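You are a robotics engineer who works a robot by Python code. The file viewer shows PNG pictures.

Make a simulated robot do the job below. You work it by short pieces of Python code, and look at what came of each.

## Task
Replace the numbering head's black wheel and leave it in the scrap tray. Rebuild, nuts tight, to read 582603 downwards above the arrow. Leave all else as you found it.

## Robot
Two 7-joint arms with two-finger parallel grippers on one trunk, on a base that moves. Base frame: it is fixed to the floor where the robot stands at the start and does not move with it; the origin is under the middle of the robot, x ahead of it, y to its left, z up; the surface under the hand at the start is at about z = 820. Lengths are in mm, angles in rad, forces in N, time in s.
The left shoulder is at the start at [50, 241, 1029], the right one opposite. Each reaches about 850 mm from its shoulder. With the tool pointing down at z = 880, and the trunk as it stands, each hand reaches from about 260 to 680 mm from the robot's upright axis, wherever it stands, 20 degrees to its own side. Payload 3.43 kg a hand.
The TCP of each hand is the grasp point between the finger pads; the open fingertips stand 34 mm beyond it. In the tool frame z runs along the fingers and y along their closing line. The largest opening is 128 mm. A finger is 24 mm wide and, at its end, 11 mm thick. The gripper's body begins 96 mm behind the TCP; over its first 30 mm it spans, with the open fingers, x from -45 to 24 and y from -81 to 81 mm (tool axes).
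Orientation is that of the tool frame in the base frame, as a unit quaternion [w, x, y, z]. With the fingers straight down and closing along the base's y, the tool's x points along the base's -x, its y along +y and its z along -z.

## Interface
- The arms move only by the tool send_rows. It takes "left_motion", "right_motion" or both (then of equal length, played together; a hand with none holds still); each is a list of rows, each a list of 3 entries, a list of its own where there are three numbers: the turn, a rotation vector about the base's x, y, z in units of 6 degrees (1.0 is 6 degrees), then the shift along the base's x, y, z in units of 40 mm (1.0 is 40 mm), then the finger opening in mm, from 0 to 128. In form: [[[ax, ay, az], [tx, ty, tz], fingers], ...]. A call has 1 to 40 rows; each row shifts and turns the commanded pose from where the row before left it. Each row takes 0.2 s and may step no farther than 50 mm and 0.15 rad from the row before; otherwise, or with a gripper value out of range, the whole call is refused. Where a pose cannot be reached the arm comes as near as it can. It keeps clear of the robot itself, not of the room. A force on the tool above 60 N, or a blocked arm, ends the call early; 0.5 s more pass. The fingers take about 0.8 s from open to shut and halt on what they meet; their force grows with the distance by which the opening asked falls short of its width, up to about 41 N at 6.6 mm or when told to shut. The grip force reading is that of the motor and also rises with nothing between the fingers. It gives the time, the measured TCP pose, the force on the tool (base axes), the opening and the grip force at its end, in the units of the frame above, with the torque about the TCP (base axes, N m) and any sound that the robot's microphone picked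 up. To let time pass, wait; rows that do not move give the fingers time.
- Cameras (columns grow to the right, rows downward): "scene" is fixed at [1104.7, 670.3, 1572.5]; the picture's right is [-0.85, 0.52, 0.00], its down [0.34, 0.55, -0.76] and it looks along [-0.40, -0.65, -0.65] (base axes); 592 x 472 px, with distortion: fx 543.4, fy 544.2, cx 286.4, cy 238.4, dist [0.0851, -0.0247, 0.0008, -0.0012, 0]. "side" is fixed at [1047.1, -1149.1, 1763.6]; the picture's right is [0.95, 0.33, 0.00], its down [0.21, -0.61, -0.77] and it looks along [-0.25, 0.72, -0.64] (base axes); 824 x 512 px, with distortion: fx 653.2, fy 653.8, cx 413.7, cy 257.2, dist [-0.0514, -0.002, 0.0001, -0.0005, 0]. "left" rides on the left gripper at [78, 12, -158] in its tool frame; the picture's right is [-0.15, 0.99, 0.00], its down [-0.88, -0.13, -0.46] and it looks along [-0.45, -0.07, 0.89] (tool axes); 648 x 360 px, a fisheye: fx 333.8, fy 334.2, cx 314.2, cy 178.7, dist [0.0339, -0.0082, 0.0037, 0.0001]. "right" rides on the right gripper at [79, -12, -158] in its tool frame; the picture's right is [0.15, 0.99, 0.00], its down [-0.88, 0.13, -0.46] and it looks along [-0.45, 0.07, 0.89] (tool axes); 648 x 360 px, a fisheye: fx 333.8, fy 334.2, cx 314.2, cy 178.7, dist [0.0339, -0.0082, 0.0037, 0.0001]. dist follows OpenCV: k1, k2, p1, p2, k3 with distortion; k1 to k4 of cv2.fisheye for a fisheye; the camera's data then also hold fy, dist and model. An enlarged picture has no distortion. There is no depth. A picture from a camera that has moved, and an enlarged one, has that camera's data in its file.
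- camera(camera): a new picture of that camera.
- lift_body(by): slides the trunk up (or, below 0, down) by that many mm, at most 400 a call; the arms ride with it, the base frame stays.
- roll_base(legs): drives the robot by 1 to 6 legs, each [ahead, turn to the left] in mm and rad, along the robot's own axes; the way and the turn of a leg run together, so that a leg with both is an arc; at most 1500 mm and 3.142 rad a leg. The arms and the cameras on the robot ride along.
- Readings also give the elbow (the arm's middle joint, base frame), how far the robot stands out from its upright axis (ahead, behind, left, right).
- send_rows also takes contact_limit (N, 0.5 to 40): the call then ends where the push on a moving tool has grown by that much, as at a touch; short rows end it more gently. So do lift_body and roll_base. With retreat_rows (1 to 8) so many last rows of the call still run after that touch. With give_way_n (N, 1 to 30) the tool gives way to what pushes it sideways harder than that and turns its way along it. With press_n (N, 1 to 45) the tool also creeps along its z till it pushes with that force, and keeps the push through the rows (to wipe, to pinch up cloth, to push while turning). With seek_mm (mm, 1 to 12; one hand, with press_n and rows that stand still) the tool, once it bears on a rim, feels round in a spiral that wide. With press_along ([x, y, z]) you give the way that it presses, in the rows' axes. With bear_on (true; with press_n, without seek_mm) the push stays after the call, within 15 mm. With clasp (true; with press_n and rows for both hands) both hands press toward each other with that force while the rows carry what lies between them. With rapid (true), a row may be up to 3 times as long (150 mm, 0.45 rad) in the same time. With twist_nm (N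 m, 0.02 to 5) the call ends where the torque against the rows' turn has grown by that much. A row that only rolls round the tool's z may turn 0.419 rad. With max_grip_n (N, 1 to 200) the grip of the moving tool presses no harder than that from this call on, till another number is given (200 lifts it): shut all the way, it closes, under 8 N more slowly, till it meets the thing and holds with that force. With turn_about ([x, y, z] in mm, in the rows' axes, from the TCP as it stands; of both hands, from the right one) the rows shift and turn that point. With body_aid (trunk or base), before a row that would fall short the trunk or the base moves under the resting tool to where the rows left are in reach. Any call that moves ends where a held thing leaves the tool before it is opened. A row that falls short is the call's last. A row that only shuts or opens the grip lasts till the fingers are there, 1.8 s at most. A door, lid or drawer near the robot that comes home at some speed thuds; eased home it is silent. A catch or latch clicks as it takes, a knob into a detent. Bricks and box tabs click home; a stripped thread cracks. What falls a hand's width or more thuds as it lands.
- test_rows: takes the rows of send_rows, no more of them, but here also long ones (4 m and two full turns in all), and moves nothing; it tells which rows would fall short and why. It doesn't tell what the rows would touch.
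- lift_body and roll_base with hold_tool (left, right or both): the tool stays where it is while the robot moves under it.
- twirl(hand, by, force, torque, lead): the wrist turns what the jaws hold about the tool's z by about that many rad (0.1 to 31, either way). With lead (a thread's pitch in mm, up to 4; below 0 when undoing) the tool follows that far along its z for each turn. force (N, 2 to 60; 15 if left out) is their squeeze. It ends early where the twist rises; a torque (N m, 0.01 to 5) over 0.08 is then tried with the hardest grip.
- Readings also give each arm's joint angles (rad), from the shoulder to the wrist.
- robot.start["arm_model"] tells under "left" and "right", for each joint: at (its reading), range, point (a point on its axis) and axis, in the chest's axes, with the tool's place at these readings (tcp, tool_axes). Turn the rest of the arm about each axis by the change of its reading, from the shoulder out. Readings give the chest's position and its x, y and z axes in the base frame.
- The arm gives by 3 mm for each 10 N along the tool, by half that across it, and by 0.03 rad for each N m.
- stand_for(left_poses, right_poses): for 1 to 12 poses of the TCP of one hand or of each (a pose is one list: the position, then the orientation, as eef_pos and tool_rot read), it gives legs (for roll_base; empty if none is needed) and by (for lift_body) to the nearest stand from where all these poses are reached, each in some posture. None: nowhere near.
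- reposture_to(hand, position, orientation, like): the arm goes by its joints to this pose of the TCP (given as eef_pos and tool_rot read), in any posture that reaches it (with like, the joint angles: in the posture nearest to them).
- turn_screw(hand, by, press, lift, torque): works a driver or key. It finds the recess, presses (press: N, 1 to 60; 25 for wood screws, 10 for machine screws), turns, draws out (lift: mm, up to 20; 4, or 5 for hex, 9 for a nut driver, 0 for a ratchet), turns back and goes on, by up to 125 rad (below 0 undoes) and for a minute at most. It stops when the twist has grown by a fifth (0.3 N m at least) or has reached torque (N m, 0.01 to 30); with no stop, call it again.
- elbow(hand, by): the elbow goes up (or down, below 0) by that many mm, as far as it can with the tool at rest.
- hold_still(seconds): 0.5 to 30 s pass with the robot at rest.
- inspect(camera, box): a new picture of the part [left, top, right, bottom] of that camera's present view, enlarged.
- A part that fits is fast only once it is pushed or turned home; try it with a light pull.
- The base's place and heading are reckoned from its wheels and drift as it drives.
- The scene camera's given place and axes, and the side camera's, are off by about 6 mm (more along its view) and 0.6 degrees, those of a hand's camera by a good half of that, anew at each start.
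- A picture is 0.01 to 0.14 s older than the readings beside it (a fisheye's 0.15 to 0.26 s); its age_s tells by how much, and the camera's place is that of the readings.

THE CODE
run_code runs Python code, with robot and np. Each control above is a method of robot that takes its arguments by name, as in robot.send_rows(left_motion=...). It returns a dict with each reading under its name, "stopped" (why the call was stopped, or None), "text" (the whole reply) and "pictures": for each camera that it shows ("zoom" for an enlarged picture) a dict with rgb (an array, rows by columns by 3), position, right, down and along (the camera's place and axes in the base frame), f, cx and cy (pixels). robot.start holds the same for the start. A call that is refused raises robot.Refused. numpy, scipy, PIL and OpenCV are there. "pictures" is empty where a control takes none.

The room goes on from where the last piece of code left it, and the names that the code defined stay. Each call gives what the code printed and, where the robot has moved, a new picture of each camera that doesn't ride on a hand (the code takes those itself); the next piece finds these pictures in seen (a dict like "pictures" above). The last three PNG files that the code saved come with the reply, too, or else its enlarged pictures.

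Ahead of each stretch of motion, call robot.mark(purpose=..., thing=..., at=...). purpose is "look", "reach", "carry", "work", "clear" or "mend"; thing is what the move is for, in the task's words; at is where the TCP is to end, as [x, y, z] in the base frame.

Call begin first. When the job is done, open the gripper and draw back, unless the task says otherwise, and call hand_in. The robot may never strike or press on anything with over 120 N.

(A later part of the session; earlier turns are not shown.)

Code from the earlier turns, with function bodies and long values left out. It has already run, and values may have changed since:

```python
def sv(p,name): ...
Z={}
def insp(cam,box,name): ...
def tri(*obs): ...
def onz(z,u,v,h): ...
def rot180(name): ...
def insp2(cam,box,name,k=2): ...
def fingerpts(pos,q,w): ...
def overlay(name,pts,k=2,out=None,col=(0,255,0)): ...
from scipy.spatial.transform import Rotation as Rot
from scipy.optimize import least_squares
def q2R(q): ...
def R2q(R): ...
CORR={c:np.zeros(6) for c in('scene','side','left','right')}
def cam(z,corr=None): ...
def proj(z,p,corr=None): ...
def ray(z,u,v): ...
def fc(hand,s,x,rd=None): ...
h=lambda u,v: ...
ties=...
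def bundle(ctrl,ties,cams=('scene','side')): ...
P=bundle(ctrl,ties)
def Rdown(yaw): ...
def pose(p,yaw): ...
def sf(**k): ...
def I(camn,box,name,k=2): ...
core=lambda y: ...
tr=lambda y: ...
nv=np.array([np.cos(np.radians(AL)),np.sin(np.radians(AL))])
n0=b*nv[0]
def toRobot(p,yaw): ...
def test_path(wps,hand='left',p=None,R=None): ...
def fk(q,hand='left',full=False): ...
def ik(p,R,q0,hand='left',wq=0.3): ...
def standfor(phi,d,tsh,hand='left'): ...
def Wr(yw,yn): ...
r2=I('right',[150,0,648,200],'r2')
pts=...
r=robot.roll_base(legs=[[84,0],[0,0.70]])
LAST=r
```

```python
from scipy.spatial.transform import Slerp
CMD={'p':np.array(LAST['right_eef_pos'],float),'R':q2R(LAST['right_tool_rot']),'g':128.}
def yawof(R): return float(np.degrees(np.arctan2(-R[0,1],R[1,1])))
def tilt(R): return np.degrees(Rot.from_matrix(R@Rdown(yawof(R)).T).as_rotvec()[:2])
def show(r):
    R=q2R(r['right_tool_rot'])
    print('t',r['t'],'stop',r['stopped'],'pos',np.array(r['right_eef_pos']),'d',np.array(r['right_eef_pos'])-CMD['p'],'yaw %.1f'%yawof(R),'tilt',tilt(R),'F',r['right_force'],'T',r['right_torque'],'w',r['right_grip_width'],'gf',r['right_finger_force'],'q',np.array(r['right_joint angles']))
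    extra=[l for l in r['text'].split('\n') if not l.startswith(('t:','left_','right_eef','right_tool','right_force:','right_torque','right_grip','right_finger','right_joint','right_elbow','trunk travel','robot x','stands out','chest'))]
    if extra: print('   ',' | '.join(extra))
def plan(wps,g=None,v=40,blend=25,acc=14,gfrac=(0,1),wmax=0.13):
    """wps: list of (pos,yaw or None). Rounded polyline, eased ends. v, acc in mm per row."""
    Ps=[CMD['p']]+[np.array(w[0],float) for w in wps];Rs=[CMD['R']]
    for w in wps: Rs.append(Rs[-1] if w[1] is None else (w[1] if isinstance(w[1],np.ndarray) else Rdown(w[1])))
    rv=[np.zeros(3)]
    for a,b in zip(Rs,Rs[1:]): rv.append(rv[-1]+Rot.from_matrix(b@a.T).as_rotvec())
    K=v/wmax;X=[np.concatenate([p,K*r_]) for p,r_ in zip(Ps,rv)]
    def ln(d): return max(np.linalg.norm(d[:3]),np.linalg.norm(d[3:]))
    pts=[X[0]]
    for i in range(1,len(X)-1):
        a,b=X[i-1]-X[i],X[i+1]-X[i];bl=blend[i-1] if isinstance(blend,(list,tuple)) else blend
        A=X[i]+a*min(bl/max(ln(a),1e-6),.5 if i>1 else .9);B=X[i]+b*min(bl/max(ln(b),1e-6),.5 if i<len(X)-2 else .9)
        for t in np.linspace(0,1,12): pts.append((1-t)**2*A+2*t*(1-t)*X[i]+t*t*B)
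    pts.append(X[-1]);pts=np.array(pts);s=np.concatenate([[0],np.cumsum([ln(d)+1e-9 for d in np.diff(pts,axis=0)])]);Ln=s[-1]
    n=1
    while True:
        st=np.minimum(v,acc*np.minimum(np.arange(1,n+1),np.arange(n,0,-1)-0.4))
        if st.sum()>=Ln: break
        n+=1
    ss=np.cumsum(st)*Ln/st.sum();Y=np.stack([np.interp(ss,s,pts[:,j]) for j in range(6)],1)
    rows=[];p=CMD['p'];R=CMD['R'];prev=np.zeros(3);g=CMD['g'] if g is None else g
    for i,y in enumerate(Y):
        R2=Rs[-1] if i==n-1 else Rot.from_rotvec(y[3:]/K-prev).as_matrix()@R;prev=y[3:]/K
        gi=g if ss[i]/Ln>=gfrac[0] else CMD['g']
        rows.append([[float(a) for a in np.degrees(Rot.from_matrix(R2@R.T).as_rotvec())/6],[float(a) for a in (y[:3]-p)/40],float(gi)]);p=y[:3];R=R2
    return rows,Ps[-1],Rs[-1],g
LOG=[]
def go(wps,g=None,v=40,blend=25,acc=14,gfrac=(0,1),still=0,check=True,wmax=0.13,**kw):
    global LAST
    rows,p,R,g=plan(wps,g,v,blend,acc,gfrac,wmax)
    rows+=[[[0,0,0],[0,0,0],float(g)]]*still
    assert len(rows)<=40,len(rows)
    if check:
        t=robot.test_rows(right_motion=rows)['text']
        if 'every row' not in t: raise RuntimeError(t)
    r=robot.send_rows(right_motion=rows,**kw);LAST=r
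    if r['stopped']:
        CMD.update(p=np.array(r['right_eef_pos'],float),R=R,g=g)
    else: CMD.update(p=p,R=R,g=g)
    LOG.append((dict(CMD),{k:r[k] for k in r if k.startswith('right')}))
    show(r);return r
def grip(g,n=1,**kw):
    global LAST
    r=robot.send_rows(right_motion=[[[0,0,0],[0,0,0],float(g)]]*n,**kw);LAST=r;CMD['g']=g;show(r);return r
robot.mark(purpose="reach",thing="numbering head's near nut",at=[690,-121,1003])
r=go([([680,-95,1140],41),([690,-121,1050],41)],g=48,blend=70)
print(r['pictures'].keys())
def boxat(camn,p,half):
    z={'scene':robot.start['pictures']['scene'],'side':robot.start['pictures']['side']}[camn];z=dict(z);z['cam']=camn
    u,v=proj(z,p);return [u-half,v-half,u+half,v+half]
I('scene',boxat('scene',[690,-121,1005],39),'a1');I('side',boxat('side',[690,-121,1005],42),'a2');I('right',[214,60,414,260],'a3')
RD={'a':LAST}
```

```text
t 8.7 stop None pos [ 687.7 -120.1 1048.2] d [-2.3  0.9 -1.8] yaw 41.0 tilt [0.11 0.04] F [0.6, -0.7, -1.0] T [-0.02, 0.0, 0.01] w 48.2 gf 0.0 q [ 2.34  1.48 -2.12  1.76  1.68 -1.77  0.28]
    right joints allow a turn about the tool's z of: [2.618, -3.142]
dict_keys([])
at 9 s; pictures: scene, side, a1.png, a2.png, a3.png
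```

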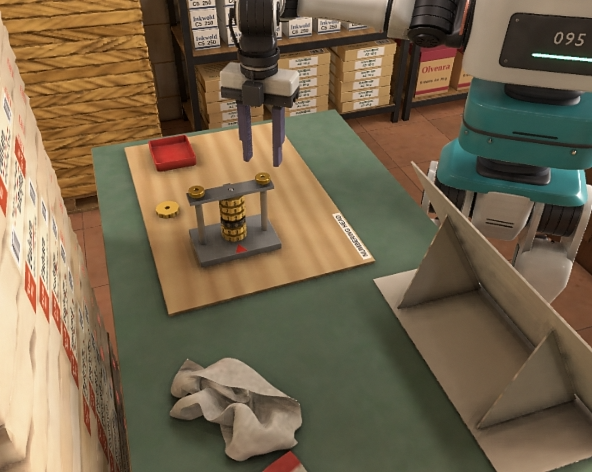

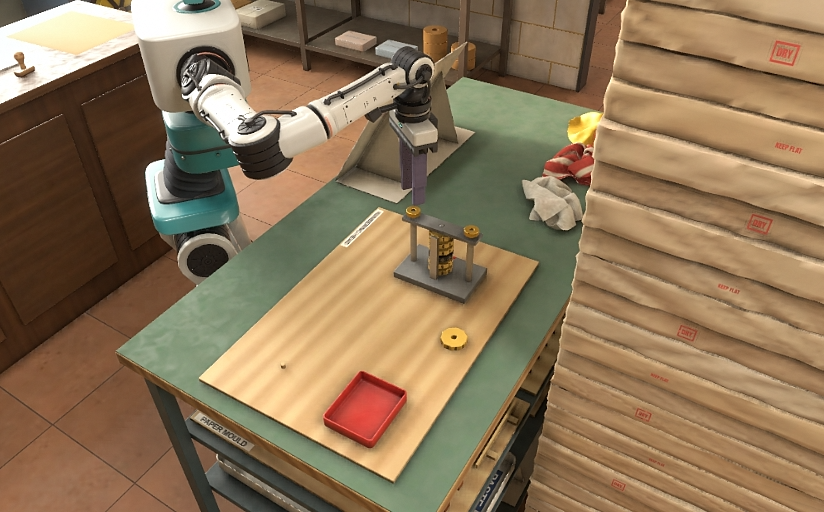

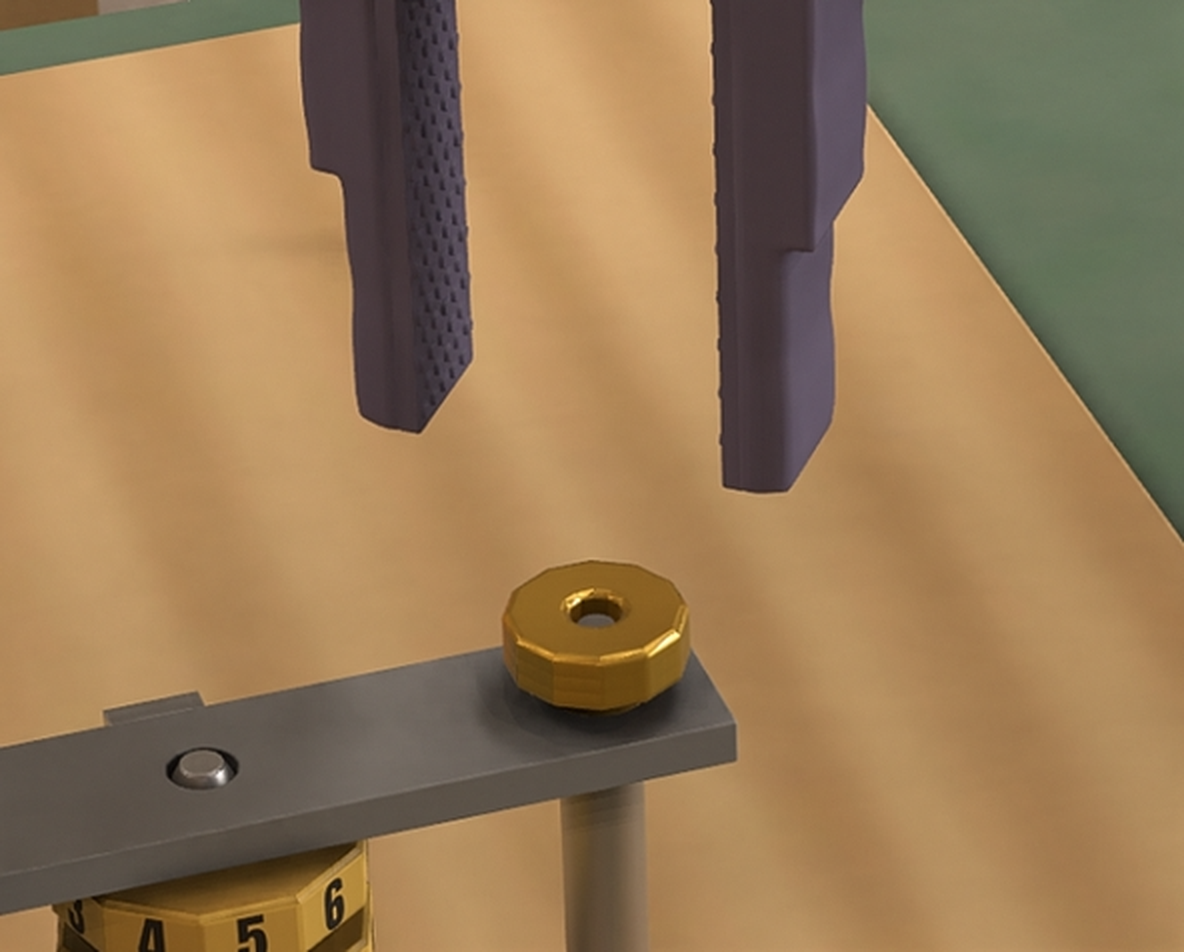

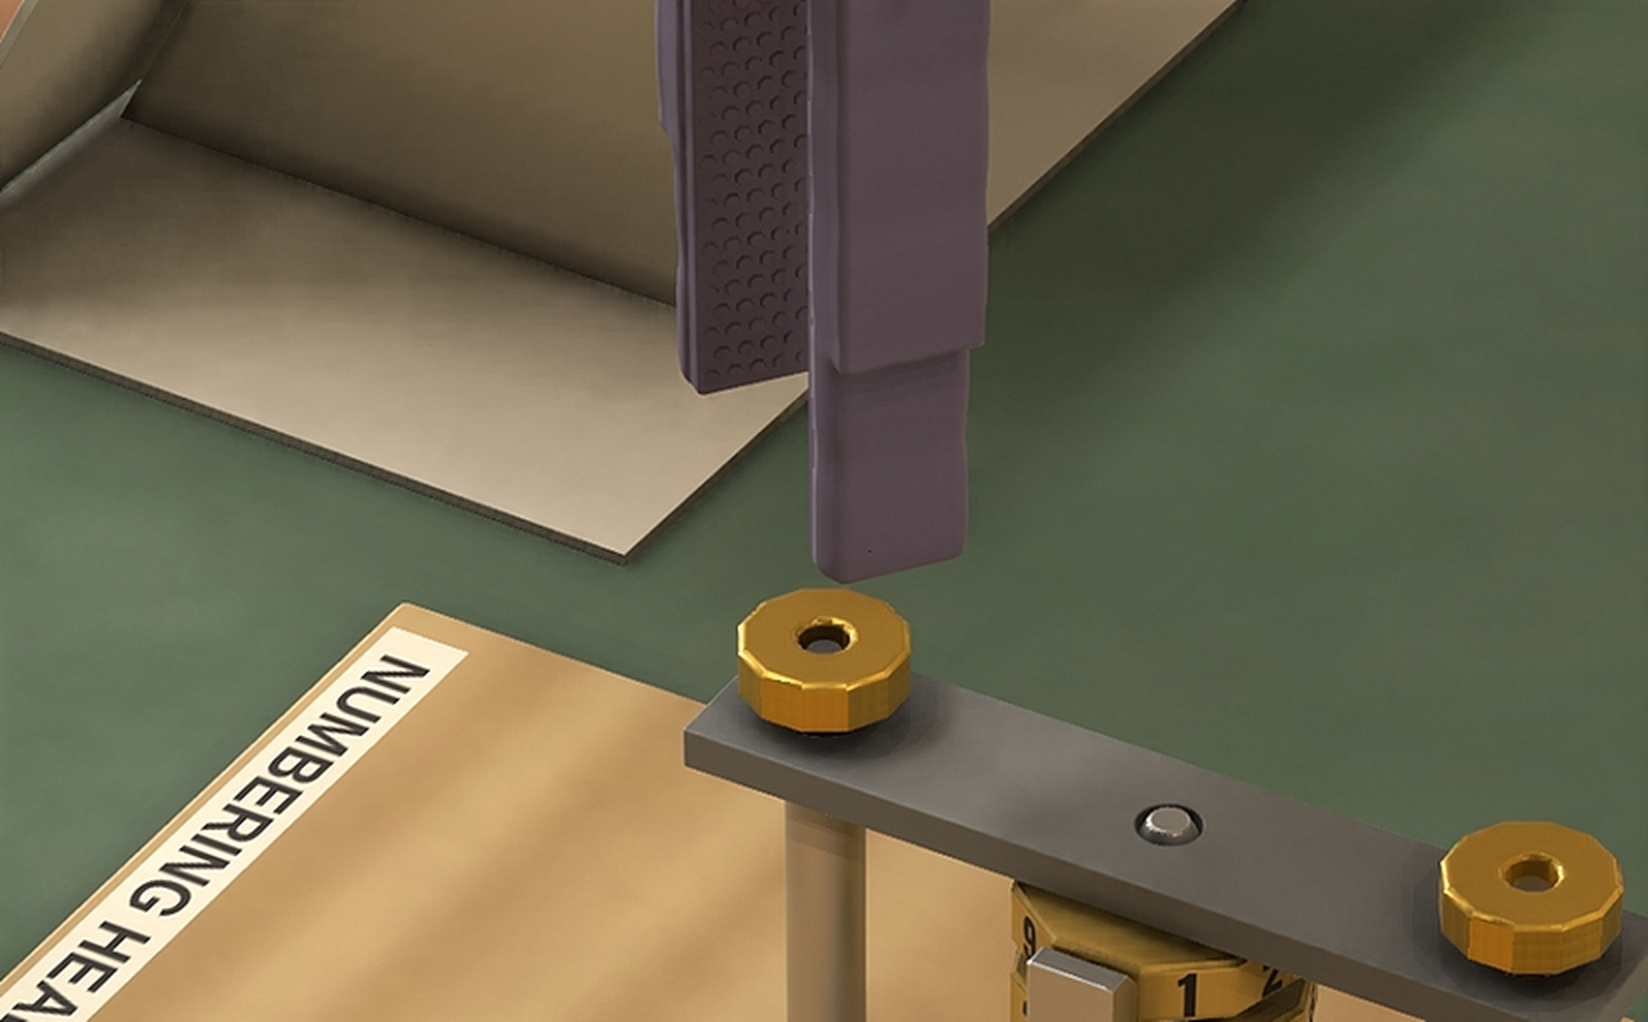

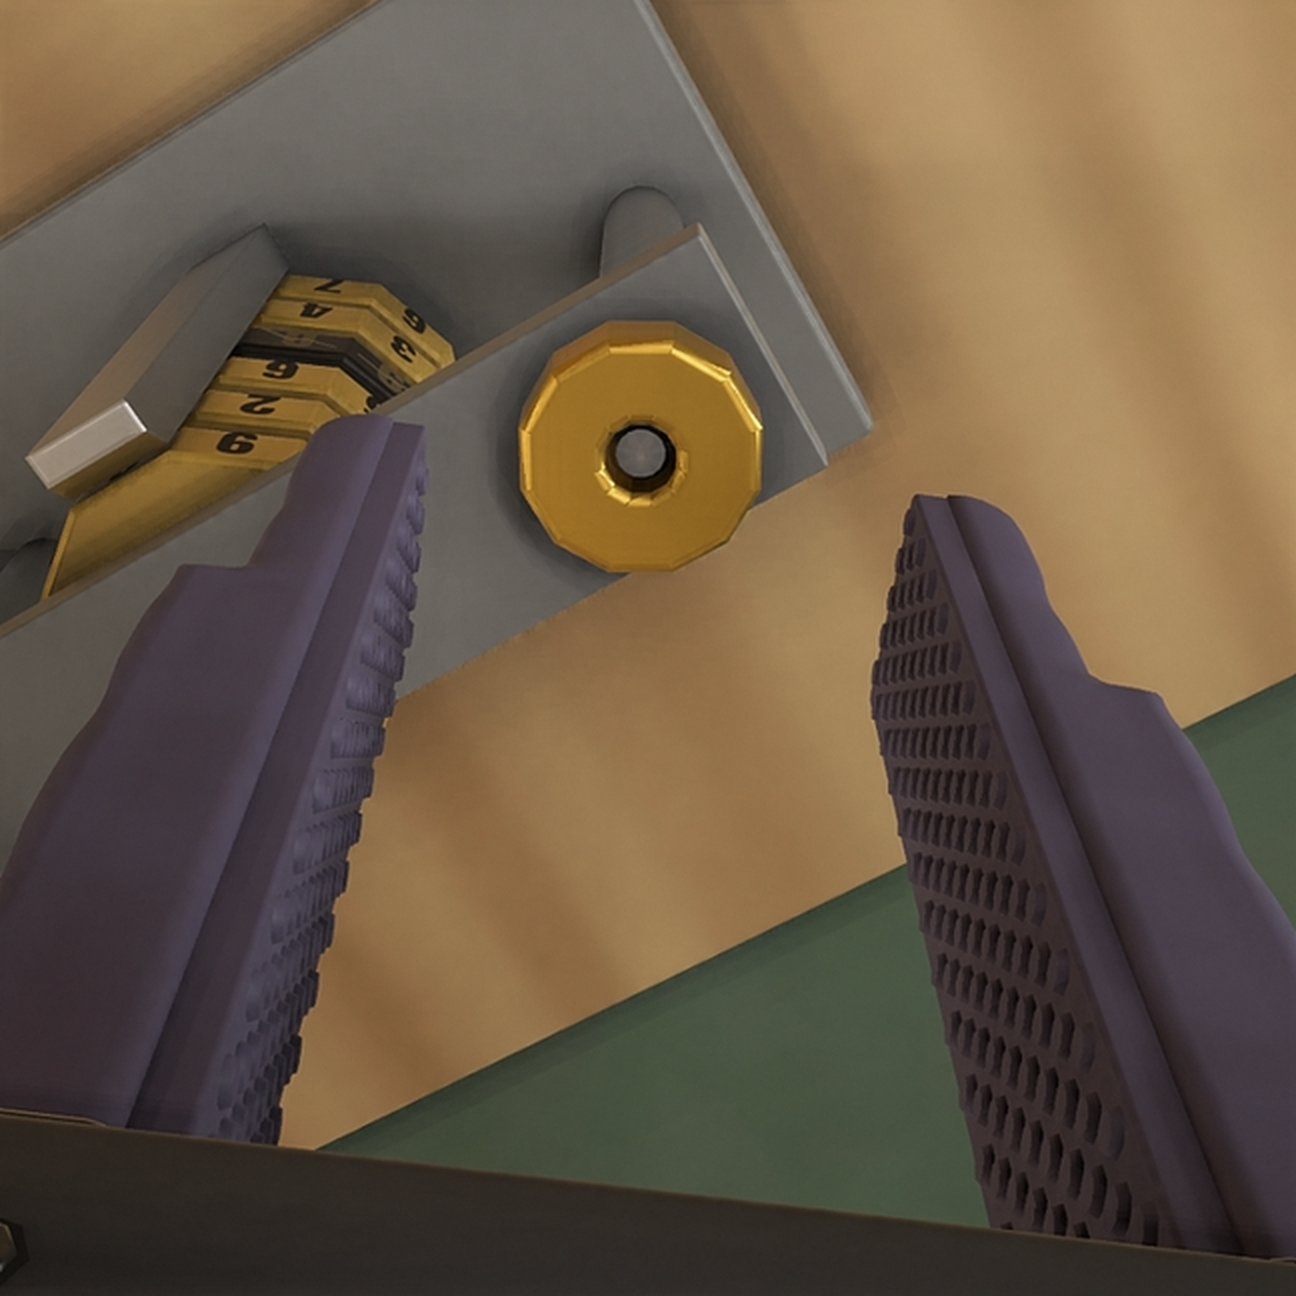

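```python
Z['s5']['cam']='scene'
RD['0']=robot.start
class B: pass
OBS=[]   # (picture, (u,v), point name or ('f',hand,side,xsign), rest key, sigma mm)
def ob(pic,uv,pt,rest=None,sg=0.3,k=2):
    z=Z[pic] if isinstance(pic,str) else pic
    OBS.append((z,np.array([(uv[0]+.5)/k-.5,(uv[1]+.5)/k-.5]),pt,rest,sg))
for n,l in ties.items():
    for z,u,v in l: ob(z,(u,v),n,None,0.9 if n.startswith('tray') else 0.35,1)
for pic,uv,f_ in (('f1',(180,540),('right',-1,-1)),('f1',(281,517),('right',-1,1)),('f1',(599,792),('right',1,-1)),('f2',(165,527),('left',-1,-1)),('f2',(270,494),('left',-1,1)),('f2',(727,852),('left',1,-1)),
  ('f3',(692,678),('right',1,1)),('f3',(767,690),('right',1,-1)),('f3',(531,930),('right',-1,-1)),('f3',(1172,166),('left',1,1)),('f3',(1240,175),('left',1,-1)),('f3',(1071,345),('left',-1,-1)),
  ('r1',(157,768),('right',-1,1)),('r1',(157,828),('right',-1,-1)),('r1',(511,817),('right',1,1)),('r1',(496,871),('right',1,-1))):
    ob(pic,uv,('f',)+f_,'0',0.6)
for pic,uv,f_ in (('a1',(418,433),(-1,-1)),('a1',(472,360),(-1,1)),('a1',(724,488),(1,-1)),('a2',(701,394),(1,1)),('a3',(425,426),(-1,1)),('a3',(915,495),(1,1)),('a3',(872,690),(1,-1))):
    ob(pic,uv,('f','right')+f_,'a',0.25)
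for pic,uv,n in (('a1',(596,606),'nutB'),('a2',(825,635),'nutB'),('a3',(642,458),'nutB'),('a1',(202,762),'pin'),('a2',(1169,820),'pin'),('a1',(735,724),'br-+'),('a2',(684,735),'br--'),('a3',(700,231),'br--'),('a3',(828,465),'br-+'),('a3',(873,428),'b-+'),('a2',(1531,872),'nutA')):
    ob(pic,uv,n,'a',0.3)
ob('r3',(10,445),'nutB','r3',1.0,1.5);ob('r3',(102,476),'b-+','r3',1.0,1.5)
RD['r3']={'right_eef_pos':[551.7,97.1,1306.9],'right_tool_rot':[0.0,-0.349,0.937,-0.001],'right_grip_width':127.9}
P['br--']=np.array([670,-134,964.])
DEL={};FG=np.array([11.7,34,0.]);OLD=np.zeros(3)
def toolpose(rest,hand='right',D=None,old=None):
    D=DEL if D is None else D;old=OLD if old is None else old
    rd=RD[rest];p=np.array(rd[hand+'_eef_pos'],float);R=q2R(rd[hand+'_tool_rot']);d=D.get(rest,np.zeros(6))
    p2=p+d[:3];R2=Rot.from_rotvec(d[3:]).as_matrix()@R
    if rest=='0':
        Q=Rot.from_euler('z',old[2]).as_matrix();p2=Q@p2+[old[0],old[1],0];R2=Q@R2
    return p,R,p2,R2
def camB(z,rest,corr=None,D=None,old=None):
    o,Rc=cam(z,corr)
    if z['cam']=='right' and rest is not None:
        p,R,p2,R2=toolpose(rest,'right',D,old);M=R2@R.T;o=p2+M@(o-p);Rc=M@Rc
    return o,Rc
def solve(verbose=True):
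    global FG,OLD
    names=sorted({o[2] for o in OBS if isinstance(o[2],str)});rests=sorted({o[3] for o in OBS if o[3]});cams=('scene','side','right')
    def un(x):
        corr=dict(CORR)
        for i,c in enumerate(cams): corr[c]=x[6*i:6*i+6]
        j=18;fg=x[j:j+3];old=x[j+3:j+6];j+=6
        D={r_:x[j+6*i:j+6*i+6] for i,r_ in enumerate(rests)};j+=6*len(rests)
        return corr,fg,old,D,dict(zip(names,x[j:].reshape(-1,3)))
    def f(x,det=False):
        corr,fg,old,D,PP=un(x);r=[];dd=[]
        for c in cams:
            k=1 if c!='right' else .55
            r+=list(corr[c][:3]/(np.array([4,4,8])*k))+list(corr[c][3:]/(0.008*k))
        r+=list((fg-[11.7,34,0])/[.6,.4,.5])+list(old/[3,3,.012])
        for d in D.values(): r+=list(d/[.7,.7,.7,.002,.002,.002])
        for z,uv,pt,rest,sg in OBS:
            if isinstance(pt,str): p=PP[pt]
            else:
                _,_,p2,R2=toolpose(rest,pt[1],D,old);p=p2+R2@np.array([pt[3]*fg[0],pt[2]*(RD[rest][pt[1]+'_grip_width']/2+fg[2]),fg[1]])
            o,Rc=camB(z,rest,corr,D,old);q=(p-o)@Rc
            e=(q[:2]/q[2]-(uv-[z['cx'],z['cy']])/z['f'])*q[2];r+=list(e/sg);dd.append((z['cam'],pt,rest,e))
        return dd if det else np.array(r)
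    x0=np.concatenate([CORR[c] for c in cams]+[FG,OLD]+[DEL.get(r_,np.zeros(6)) for r_ in rests]+[P[n] for n in names])
    s=least_squares(f,x0,x_scale='jac',loss='soft_l1',f_scale=2)
    corr,FG,OLD,D,PP=un(s.x);CORR.update(corr);DEL.update(D);P.update(PP)
    if verbose:
        print('cost',s.cost,'n',len(OBS));[print(c,CORR[c][:3],np.degrees(CORR[c][3:])) for c in cams];print('FG',FG,'OLD',OLD[:2],np.degrees(OLD[2]))
        for r_ in rests: print(r_,DEL[r_][:3],np.degrees(DEL[r_][3:]))
        for d in f(s.x,True):
            if np.abs(d[3]).max()>0.7: print('  res',d)
solve()
for n in P: print(n,P[n])
p,R,p2,R2=toolpose('a');print('nutB in tool',R2.T@(P['nutB']-p2),'nutB-tool',P['nutB']-p2)
```

```text
cost 31.386063538620355 n 64
scene [0.9  0.77 1.54] [ 0.12 -0.62 -0.23]
side [-1.67 -1.26  7.68] [-0.01 -0.03  0.16]
right [ 0.33  7.6  -2.56] [ 0.24 -0.21  0.2 ]
FG [11.45 34.06  1.05] OLD [-1.6   0.57] -0.02949186081499661
0 [-0.08  0.03 -0.12] [-0.04 -0.    0.02]
a [0.1  0.32 0.16] [0.01 0.09 0.  ]
r3 [ 0.07 -0.43 -0.01] [-0.11 -0.04 -0.03]
  res ('side', 'tray-+', None, array([-0.71, -0.43]))
  res ('side', ('f', 'right', 1, 1), '0', array([ 0.76, -0.43]))
  res ('side', ('f', 'left', 1, 1), '0', array([ 0.71, -0.13]))
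  res ('side', ('f', 'left', -1, -1), '0', array([-0.57,  0.74]))
  res ('right', ('f', 'right', 1, -1), '0', array([-1.03,  0.55]))
  res ('right', 'nutB', 'r3', array([ 1.29, -0.37]))
  res ('right', 'b-+', 'r3', array([-3.58, -0.12]))
nutA [ 817.75 -145.6   979.61]
nutB [ 688.67 -120.94  979.74]
pin [ 753.29 -133.27  965.43]
br++ [ 838.48 -132.89  964.22]
br+- [ 832.   -165.6   963.83]
br-+ [ 674.8  -100.93  963.91]
b++ [846.48 -96.27 845.77]
b-+ [681.03 -64.42 845.18]
b+- [ 826.14 -203.05  845.11]
spare [ 834.29 -305.74  841.04]
tray-+ [ 703.07 -451.43  854.01]
tray++ [ 795.34 -469.07  854.45]
tray+- [ 773.69 -581.22  854.15]
tray-- [ 680.87 -562.15  853.45]
br-- [ 668.12 -134.07  963.33]
nutB in tool [ 0.08 -1.65 68.61] nutB-tool [  0.87  -1.16 -68.62]
at 9 s; pictures: none, as the robot has not moved
```

```python
def tool_of(z_rest_reading,z):
    p=np.array(z_rest_reading['right_eef_pos'],float);R=q2R(z_rest_reading['right_tool_rot']);o,Rc=cam(z)
    return R.T@(o-p),R.T@Rc
TC=tool_of(RD['a'],Z['a3']);print(TC)
def tray_(z,u,v,k=2):
    u=(u+.5)/k-.5;v=(v+.5)/k-.5
    return TC[0],TC[1]@np.array([(u-z['cx'])/z['f'],(v-z['cy'])/z['f'],1])
def intool(z,u,v,zt,k=2):
    o,d=tray_(z,u,v,k);return o+d*(zt-o[2])/d[2]
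def tproj(z,p):
    q=(np.asarray(p,float)-TC[0])@TC[1];return np.stack([z['cx']+z['f']*q[...,0]/q[...,2],z['cy']+z['f']*q[...,1]/q[...,2]],-1)
a3=Z['a3']
print([intool(a3,u,v,68.6+.7) for u,v in((521,430),(521,490),(762,430),(762,490),(610,572),(672,572))])
robot.mark(purpose="reach",thing="near nut",at=[688.7,-121,1002])
r=go([(CMD['p']+[0.87,-1.16,-46.4],49.5)],g=40,v=20,acc=8)
RD['b']=LAST
I('scene',boxat('scene',[690,-121,985],39),'b1',2);I('side',boxat('side',[690,-121,985],42),'b2',2);I('right',[214,60,414,260],'b3')
```

```text
(array([  75.06,  -10.77, -164.61]), array([[ 0.14, -0.88, -0.45],
       [ 0.99,  0.13,  0.06],
       [ 0.  , -0.45,  0.89]]))
[array([  1.22, -16.54,  69.3 ]), array([ -6.23, -15.7 ,  69.3 ]), array([ 5.29, 11.94, 69.3 ]), array([-2.11, 13.18, 69.3 ]), array([-15.21,  -3.64,  69.3 ]), array([-14.12,   3.93,  69.3 ])]
t 10.0 stop None pos [ 689.3 -121.  1002.9] d [-1.57  1.16 -0.7 ] yaw 49.5 tilt [-0.15  0.06] F [0.0, 0.1, -0.3] T [0.03, 0.02, 0.0] w 40.2 gf 0.1 q [ 2.25  1.5  -2.15  1.78  1.63 -1.66  0.12]
    right joints allow a turn about the tool's z of: [2.793, -2.967]
at 10 s; pictures: scene, side, b1.png, b2.png, b3.png
```

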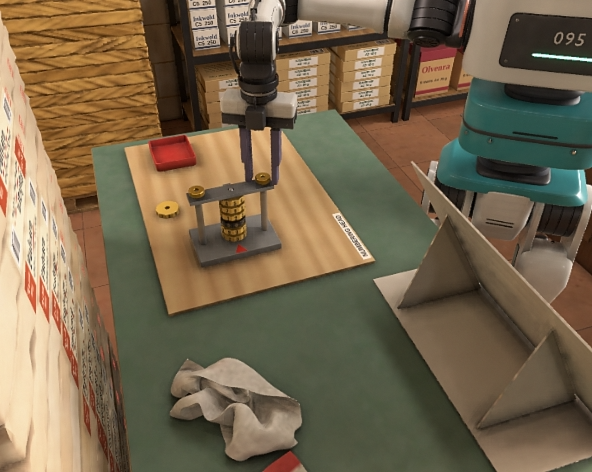

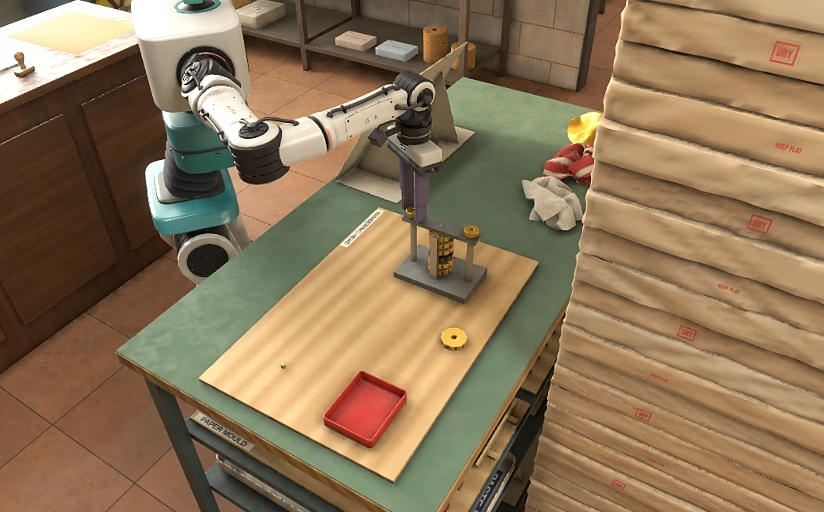

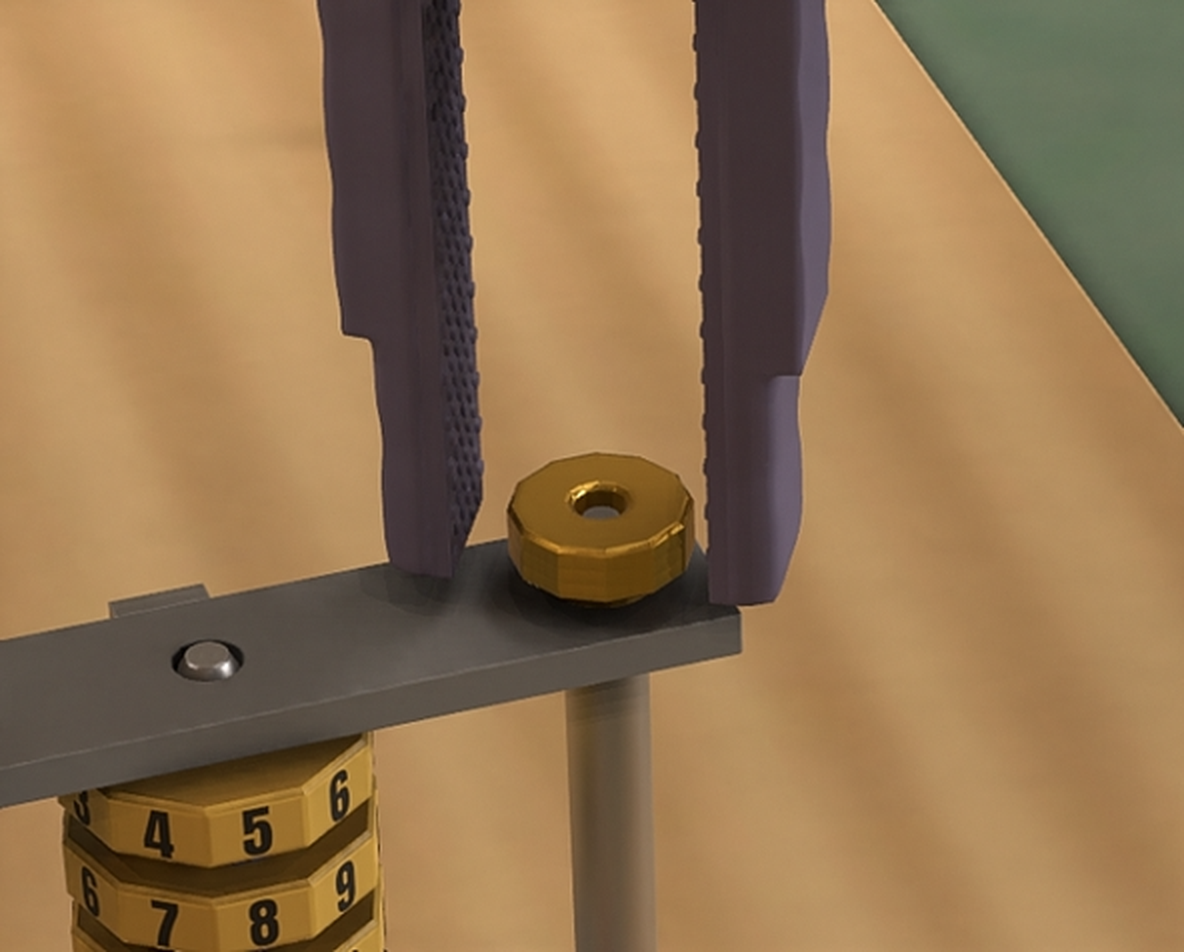

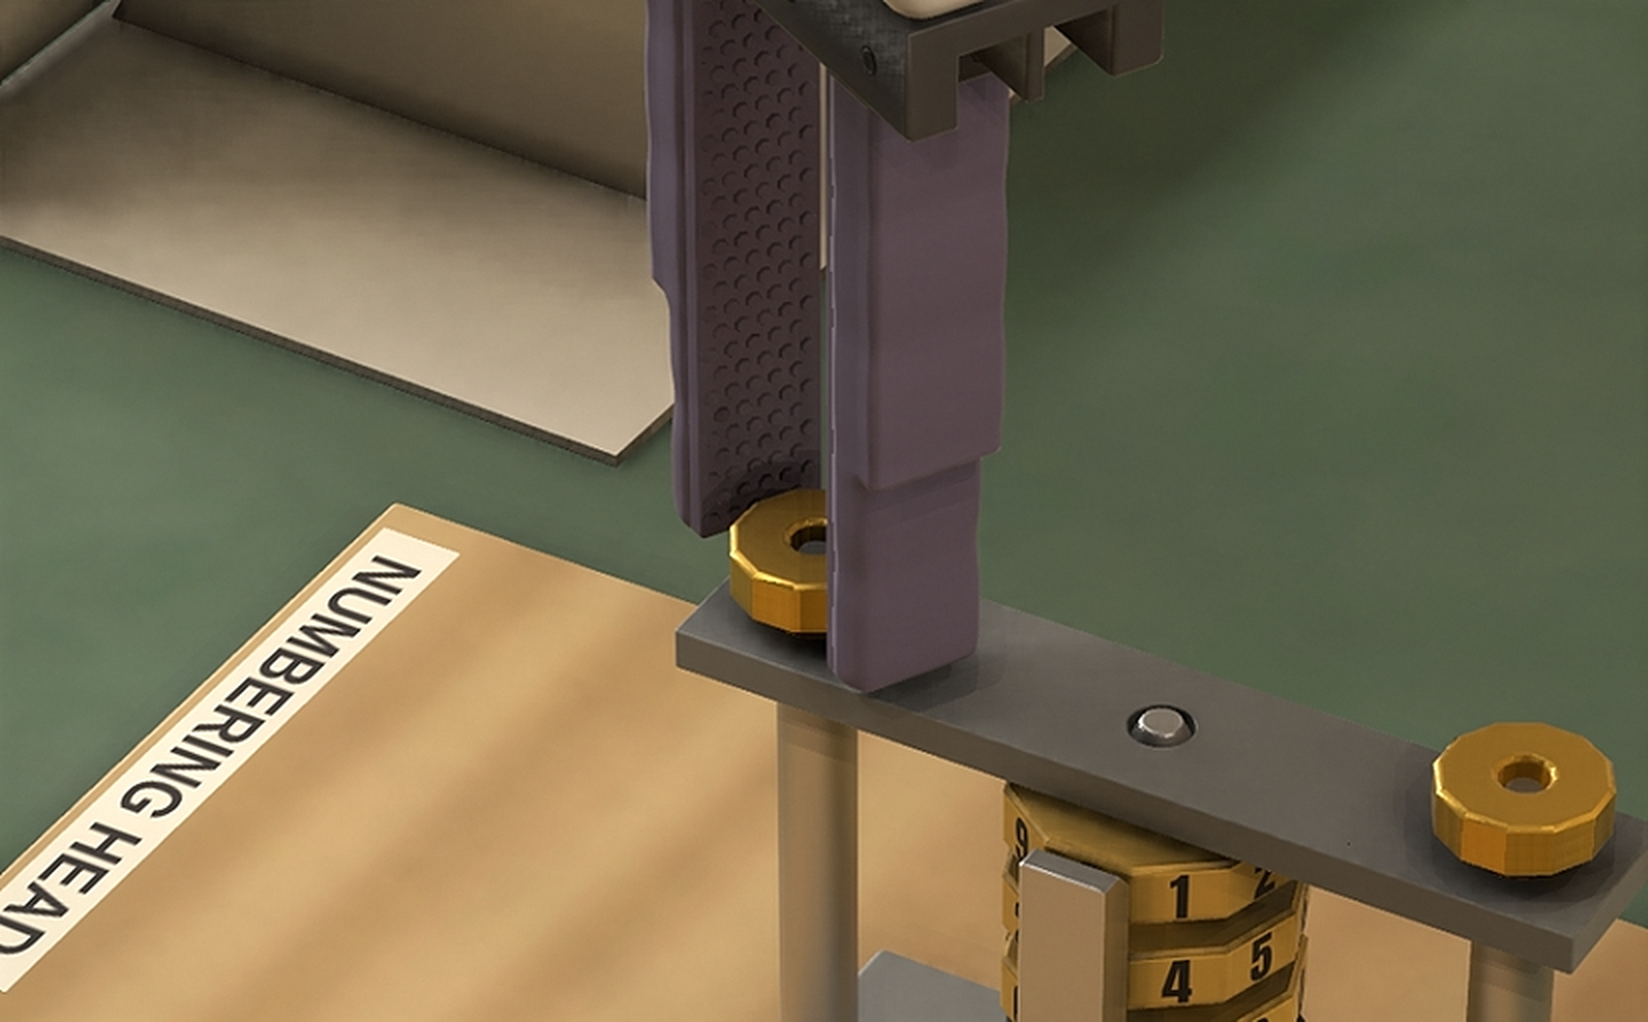

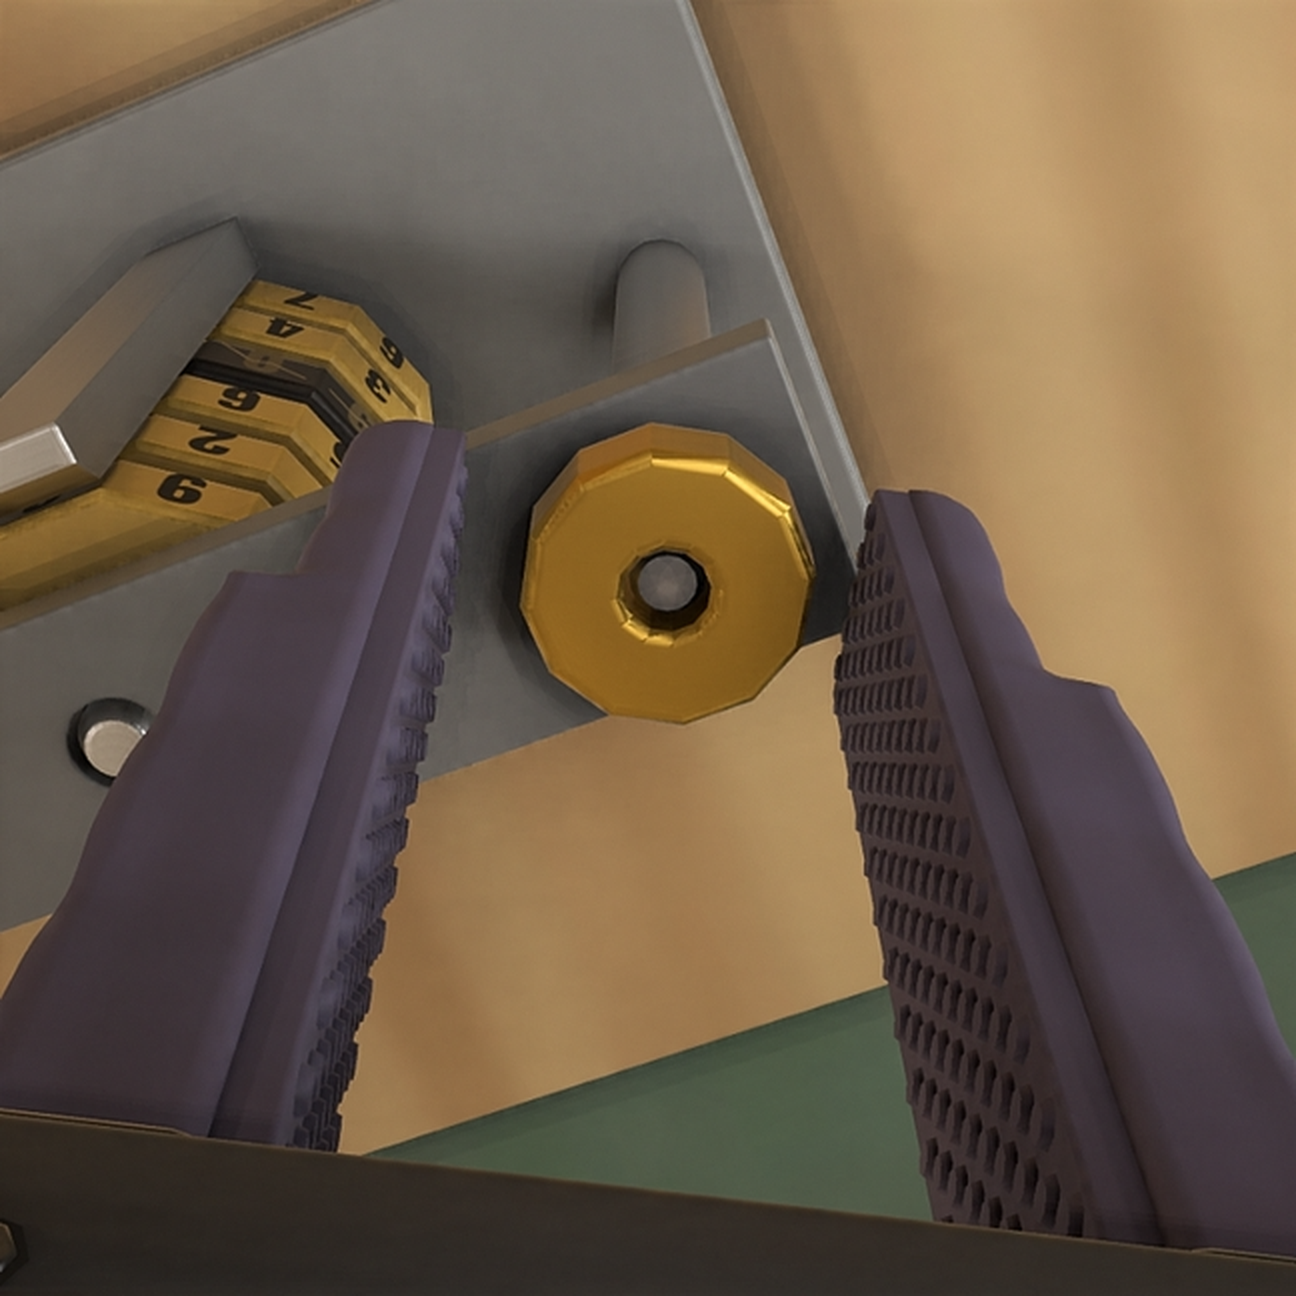

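```python
for pic,uv,f_ in (('b1',(451,578),(-1,-1)),('b1',(482,500),(-1,1)),('b1',(710,603),(1,-1)),('b2',(705,538),(1,1)),('b3',(465,432),(-1,1)),('b3',(876,490),(1,1)),('b3',(835,683),(1,-1))):
    ob(pic,uv,('f','right')+f_,'b',0.25)
for pic,uv,n in (('b1',(600,498),'nutB'),('b3',(667,592),'nutB'),('b1',(208,655),'pin'),('b2',(1162,720),'pin'),('b3',(110,745),'pin'),('b1',(740,616),'br-+'),('b2',(677,631),'br--'),('b3',(768,336),'br--'),('b2',(1524,773),'nutA')):
    ob(pic,uv,n,'b',0.3)
OBS[:]=[o for o in OBS if o[3]!='r3']
solve()
for rest,pic in(('a','a3'),('b','b3')):
    p,R,p2,R2=toolpose(rest);print('true tool',p2,'nutB in tool',R2.T@(P['nutB']-p2),'nutB-tool',P['nutB']-p2)
TC=tool_of(RD['b'],Z['b3']);print(TC[0]);print(P['nutB'],P['nutA'],P['pin'])
```

```text
cost 86.62717205257462 n 78
scene [0.43 1.   1.37] [ 0.12 -0.59 -0.23]
side [-1.08 -1.19  7.14] [-0.02 -0.07  0.19]
right [-0.85  5.77 -0.59] [0.05 0.08 0.15]
FG [11.43 34.04  0.94] OLD [-1.81  0.57] -0.03790687125588189
0 [-0.09  0.03 -0.35] [-0.04 -0.    0.03]
a [ 0.07  0.56 -0.05] [-0.03  0.01  0.02]
b [ 0.08 -0.68  0.44] [ 0.01  0.04 -0.03]
  res ('scene', 'tray-+', None, array([-0.7 ,  0.47]))
  res ('side', 'tray-+', None, array([-0.72, -0.44]))
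  res ('side', ('f', 'right', 1, 1), '0', array([ 0.78, -0.37]))
  res ('side', ('f', 'left', 1, 1), '0', array([ 0.7 , -0.13]))
  res ('right', ('f', 'right', -1, 1), '0', array([-0.75,  0.84]))
  res ('right', ('f', 'right', -1, -1), '0', array([-0.9 ,  0.83]))
  res ('right', ('f', 'right', 1, 1), '0', array([0.24, 1.2 ]))
  res ('right', ('f', 'right', 1, -1), '0', array([-0.55,  1.68]))
  res ('right', ('f', 'right', -1, 1), 'a', array([0.25, 0.77]))
  res ('right', ('f', 'right', 1, -1), 'a', array([0.24, 1.41]))
  res ('side', ('f', 'right', 1, 1), 'b', array([-1.02,  1.14]))
  res ('right', ('f', 'right', -1, 1), 'b', array([-0.16, -1.5 ]))
  res ('right', ('f', 'right', 1, 1), 'b', array([-0.3 , -1.66]))
  res ('right', ('f', 'right', 1, -1), 'b', array([-0.31, -0.78]))
true tool [ 687.77 -119.54 1048.15] nutB in tool [ 0.47 -1.64 68.79] nutB-tool [  0.66  -1.45 -68.79]
true tool [ 689.38 -121.68 1003.34] nutB in tool [ 0.02  1.18 23.99] nutB-tool [ -0.95   0.69 -23.99]
[  73.87  -11.95 -164.13]
[ 688.43 -120.99  979.35] [ 817.65 -145.79  979.14] [ 753.18 -133.36  965.07]
at 10 s; pictures: none, as the robot has not moved
```

```python
def nomtool(rd,z):
    p=np.array(rd['right_eef_pos'],float);R=q2R(rd['right_tool_rot']);Rc=np.stack([z['right'],z['down'],z['along']],1)
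    return R.T@(z['position']-p),R.T@Rc
np.set_printoptions(precision=4)
for rd,z in((robot.start,Z['r1']),(RD['r3'],Z['r3']),(RD['a'],Z['a3']),(RD['b'],Z['b3'])): print(*nomtool(rd,z))
r=robot.camera(camera='right');print(r.keys(),r['text'],r['pictures']['right']['position'],Z['b3']['position'])
np.set_printoptions(precision=2)
```

```text
[  80.1621  -11.8607 -157.2607] [[ 0.1468 -0.8816 -0.4484]
 [ 0.9892  0.1306  0.067 ]
 [-0.0005 -0.4533  0.8913]]
[  77.8409  -10.6779 -158.826 ] [[ 0.1456 -0.8806 -0.451 ]
 [ 0.9893  0.1282  0.0692]
 [-0.0031 -0.4563  0.8898]]
[  80.5467  -11.9143 -158.879 ] [[ 0.145  -0.8808 -0.4509]
 [ 0.9895  0.1297  0.0648]
 [ 0.0015 -0.4554  0.8902]]
[  78.8122  -11.8056 -160.9799] [[ 0.1446 -0.8812 -0.4501]
 [ 0.9894  0.1279  0.0674]
 [-0.0019 -0.4553  0.8904]]
dict_keys(['stopped', 'text', 'taken', 'pictures']) taken [ 647.3 -188.2 1164.1] [ 647.3 -188.2 1164.1]
at 10 s; pictures: none, as the robot has not moved
```

```python
Ms=[nomtool(rd,z)[1] for rd,z in((robot.start,Z['r1']),(RD['r3'],Z['r3']),(RD['a'],Z['a3']),(RD['b'],Z['b3']))]
M0=Rot.from_matrix(np.array(Ms)).mean().as_matrix();O0=np.array([79,-12,-158.])
def mount(corr=None):
    c=(corr or CORR)['right'];return O0+M0@c[:3],M0@Rot.from_rotvec(c[3:]).as_matrix()
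def camB(z,rest,corr=None,D=None,old=None):
    if z['cam']=='right':
        p,R,p2,R2=toolpose(rest,'right',D,old);o,M=mount(corr);return p2+R2@o,R2@M
    return cam(z,corr)
def camtool(z):
    Rc=np.stack([z['right'],z['down'],z['along']],1);U,_,Vt=np.linalg.svd(Rc);R=U@Vt@M0.T;return z['position']-R@O0,R
def avg(rd,z):
    p,R=camtool(z);out=dict(rd);out['right_eef_pos']=list((p+np.array(rd['right_eef_pos']))/2)
    out['right_tool_rot']=R2q(Rot.from_matrix(np.array([R,q2R(rd['right_tool_rot'])])).mean().as_matrix());return out
for k_,pic in(('a','a3'),('b','b3')):
    print(RD[k_]['right_eef_pos'],camtool(Z[pic])[0]);RD[k_]=avg(RD[k_],Z[pic])
solve()
for rest in 'ab':
    p,R,p2,R2=toolpose(rest);print('true tool',p2,tilt(R2),'nutB in tool',R2.T@(P['nutB']-p2),'nutB-tool',P['nutB']-p2)
TC=mount();print(TC[0]);print(P['nutB'],P['nutA'],P['pin'],CMD['p'])
```

```text
[687.7, -120.1, 1048.2] [ 686.85 -121.28 1049.11]
[689.3, -121.0, 1002.9] [ 689.23 -120.67 1005.89]
cost 31.265163479581936 n 78
scene [1.02 0.14 2.9 ] [ 0.12 -0.62 -0.21]
side [-2.66 -0.51  8.71] [ 0.02 -0.01  0.18]
right [-0.32  5.87 -1.89] [ 0.09 -0.05  0.13]
FG [11.29 34.05  0.91] OLD [-1.69  0.25] -0.04889483692512951
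0 [-0.09  0.01 -0.04] [-0.04 -0.    0.02]
a [-0.02  0.34 -0.14] [-0.07  0.04  0.  ]
b [ 0.23 -0.39  0.23] [-0.01  0.01 -0.  ]
  res ('side', 'tray-+', None, array([-0.7 , -0.43]))
  res ('side', ('f', 'right', 1, 1), '0', array([ 0.84, -0.35]))
  res ('side', ('f', 'left', 1, 1), '0', array([ 0.95, -0.08]))
  res ('right', ('f', 'right', -1, -1), '0', array([-0.11, -0.79]))
true tool [ 687.26 -120.34 1048.51] [0.   0.02] nutB in tool [ 0.03 -1.42 68.54] nutB-tool [  0.88  -1.09 -68.54]
true tool [ 689.5  -121.23 1004.62] [-0.14  0.08] nutB in tool [ 0.97  0.92 24.65] nutB-tool [ -1.36  -0.21 -24.65]
[  74.63  -11.69 -162.35]
[ 688.14 -121.43  979.97] [ 817.14 -146.27  979.77] [ 752.75 -133.88  965.69] [ 690.87 -122.16 1003.6 ]
at 10 s; pictures: none, as the robot has not moved
```

```python
r=go([(CMD['p']+[-1.36,-0.21,-2.0],None)],g=36)
def HC(name,k=2,box=[214,60,414,260]): return I('right',box,name,k)
z=HC('c0');
robot.mark(purpose="work",thing="near nut",at=[688,-121.4,1004])
r=robot.twirl(hand='right',by=-6.283,force=20,torque=1.0,lead=-1.25);LAST=r;print(r['text']);show(r)
RD['c']=avg(LAST,HC('c3'))
I('scene',boxat('scene',[690,-121,985],39),'c1',2);I('side',boxat('side',[690,-121,985],42),'c2',1.5)
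```

```text
t 10.7 stop None pos [ 689.4 -121.  1002.1] d [-0.11  1.37  0.5 ] yaw 49.4 tilt [-0.15  0.06] F [0.9, 0.2, -0.1] T [0.01, -0.03, 0.0] w 36.2 gf 0.1 q [ 2.24  1.51 -2.15  1.79  1.63 -1.66  0.12]
    right joints allow a turn about the tool's z of: [2.793, -2.967]
t: 44.2
left_eef_pos: [365.1, 340.2, 1333.9]
left_tool_rot: [0.0, -0.35, 0.937, 0.0]
left_force: [-0.7, -0.1, -0.9]
left_mean force: [-0.22, 0.09, 0.08]
left_torque: [-0.02, -0.03, 0.01]
left_grip_width: 128.1
left_finger_force: 0.1
left_joint angles: [2.424, 0.152, -1.756, 0.949, 2.313, -2.011, 0.89]
left_elbow: [104.0, 370.1, 1429.4]
right_eef_pos: [689.6, -123.5, 1003.1]
right_tool_rot: [0.0, -0.417, 0.909, 0.002]
right_force: [-0.8, 0.6, 0.2]
right_mean force: [-0.05, -0.18, 0.04]
right_torque: [0.0, 0.0, -0.01]
right_grip_width: 44.4
right_finger_force: 0.0
right_joint angles: [1.473, 1.522, -1.34, 1.789, 1.6, -1.696, 0.122]
right_elbow: [507.8, -359.7, 1201.2]
trunk travel left (down, up): [-370.0, 31.0]
robot x, y, heading: [85.0, -2.9, 0.713]
stands out: [483.0, 280.0, 337.0, 605.0]
chest position: [83.5, 0.1, 1198.2]
chest axes: [[0.7554, 0.6553, 0.0], [-0.6553, 0.7554, 0.0], [0.0, 0.0, 1.0]]
fingers rolled: -6.283
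strokes: 4
t 44.2 stop None pos [ 689.6 -123.5 1003.1] d [ 0.09 -1.13  1.5 ] yaw 49.3 tilt [0.21 0.1 ] F [-0.8, 0.6, 0.2] T [0.0, 0.0, -0.01] w 44.4 gf 0.0 q [ 1.47  1.52 -1.34  1.79  1.6  -1.7   0.12]
    right_mean force: [-0.05, -0.18, 0.04] | fingers rolled: -6.283 | strokes: 4
at 44 s; pictures: scene, side, c3.png, c1.png, c2.png
```

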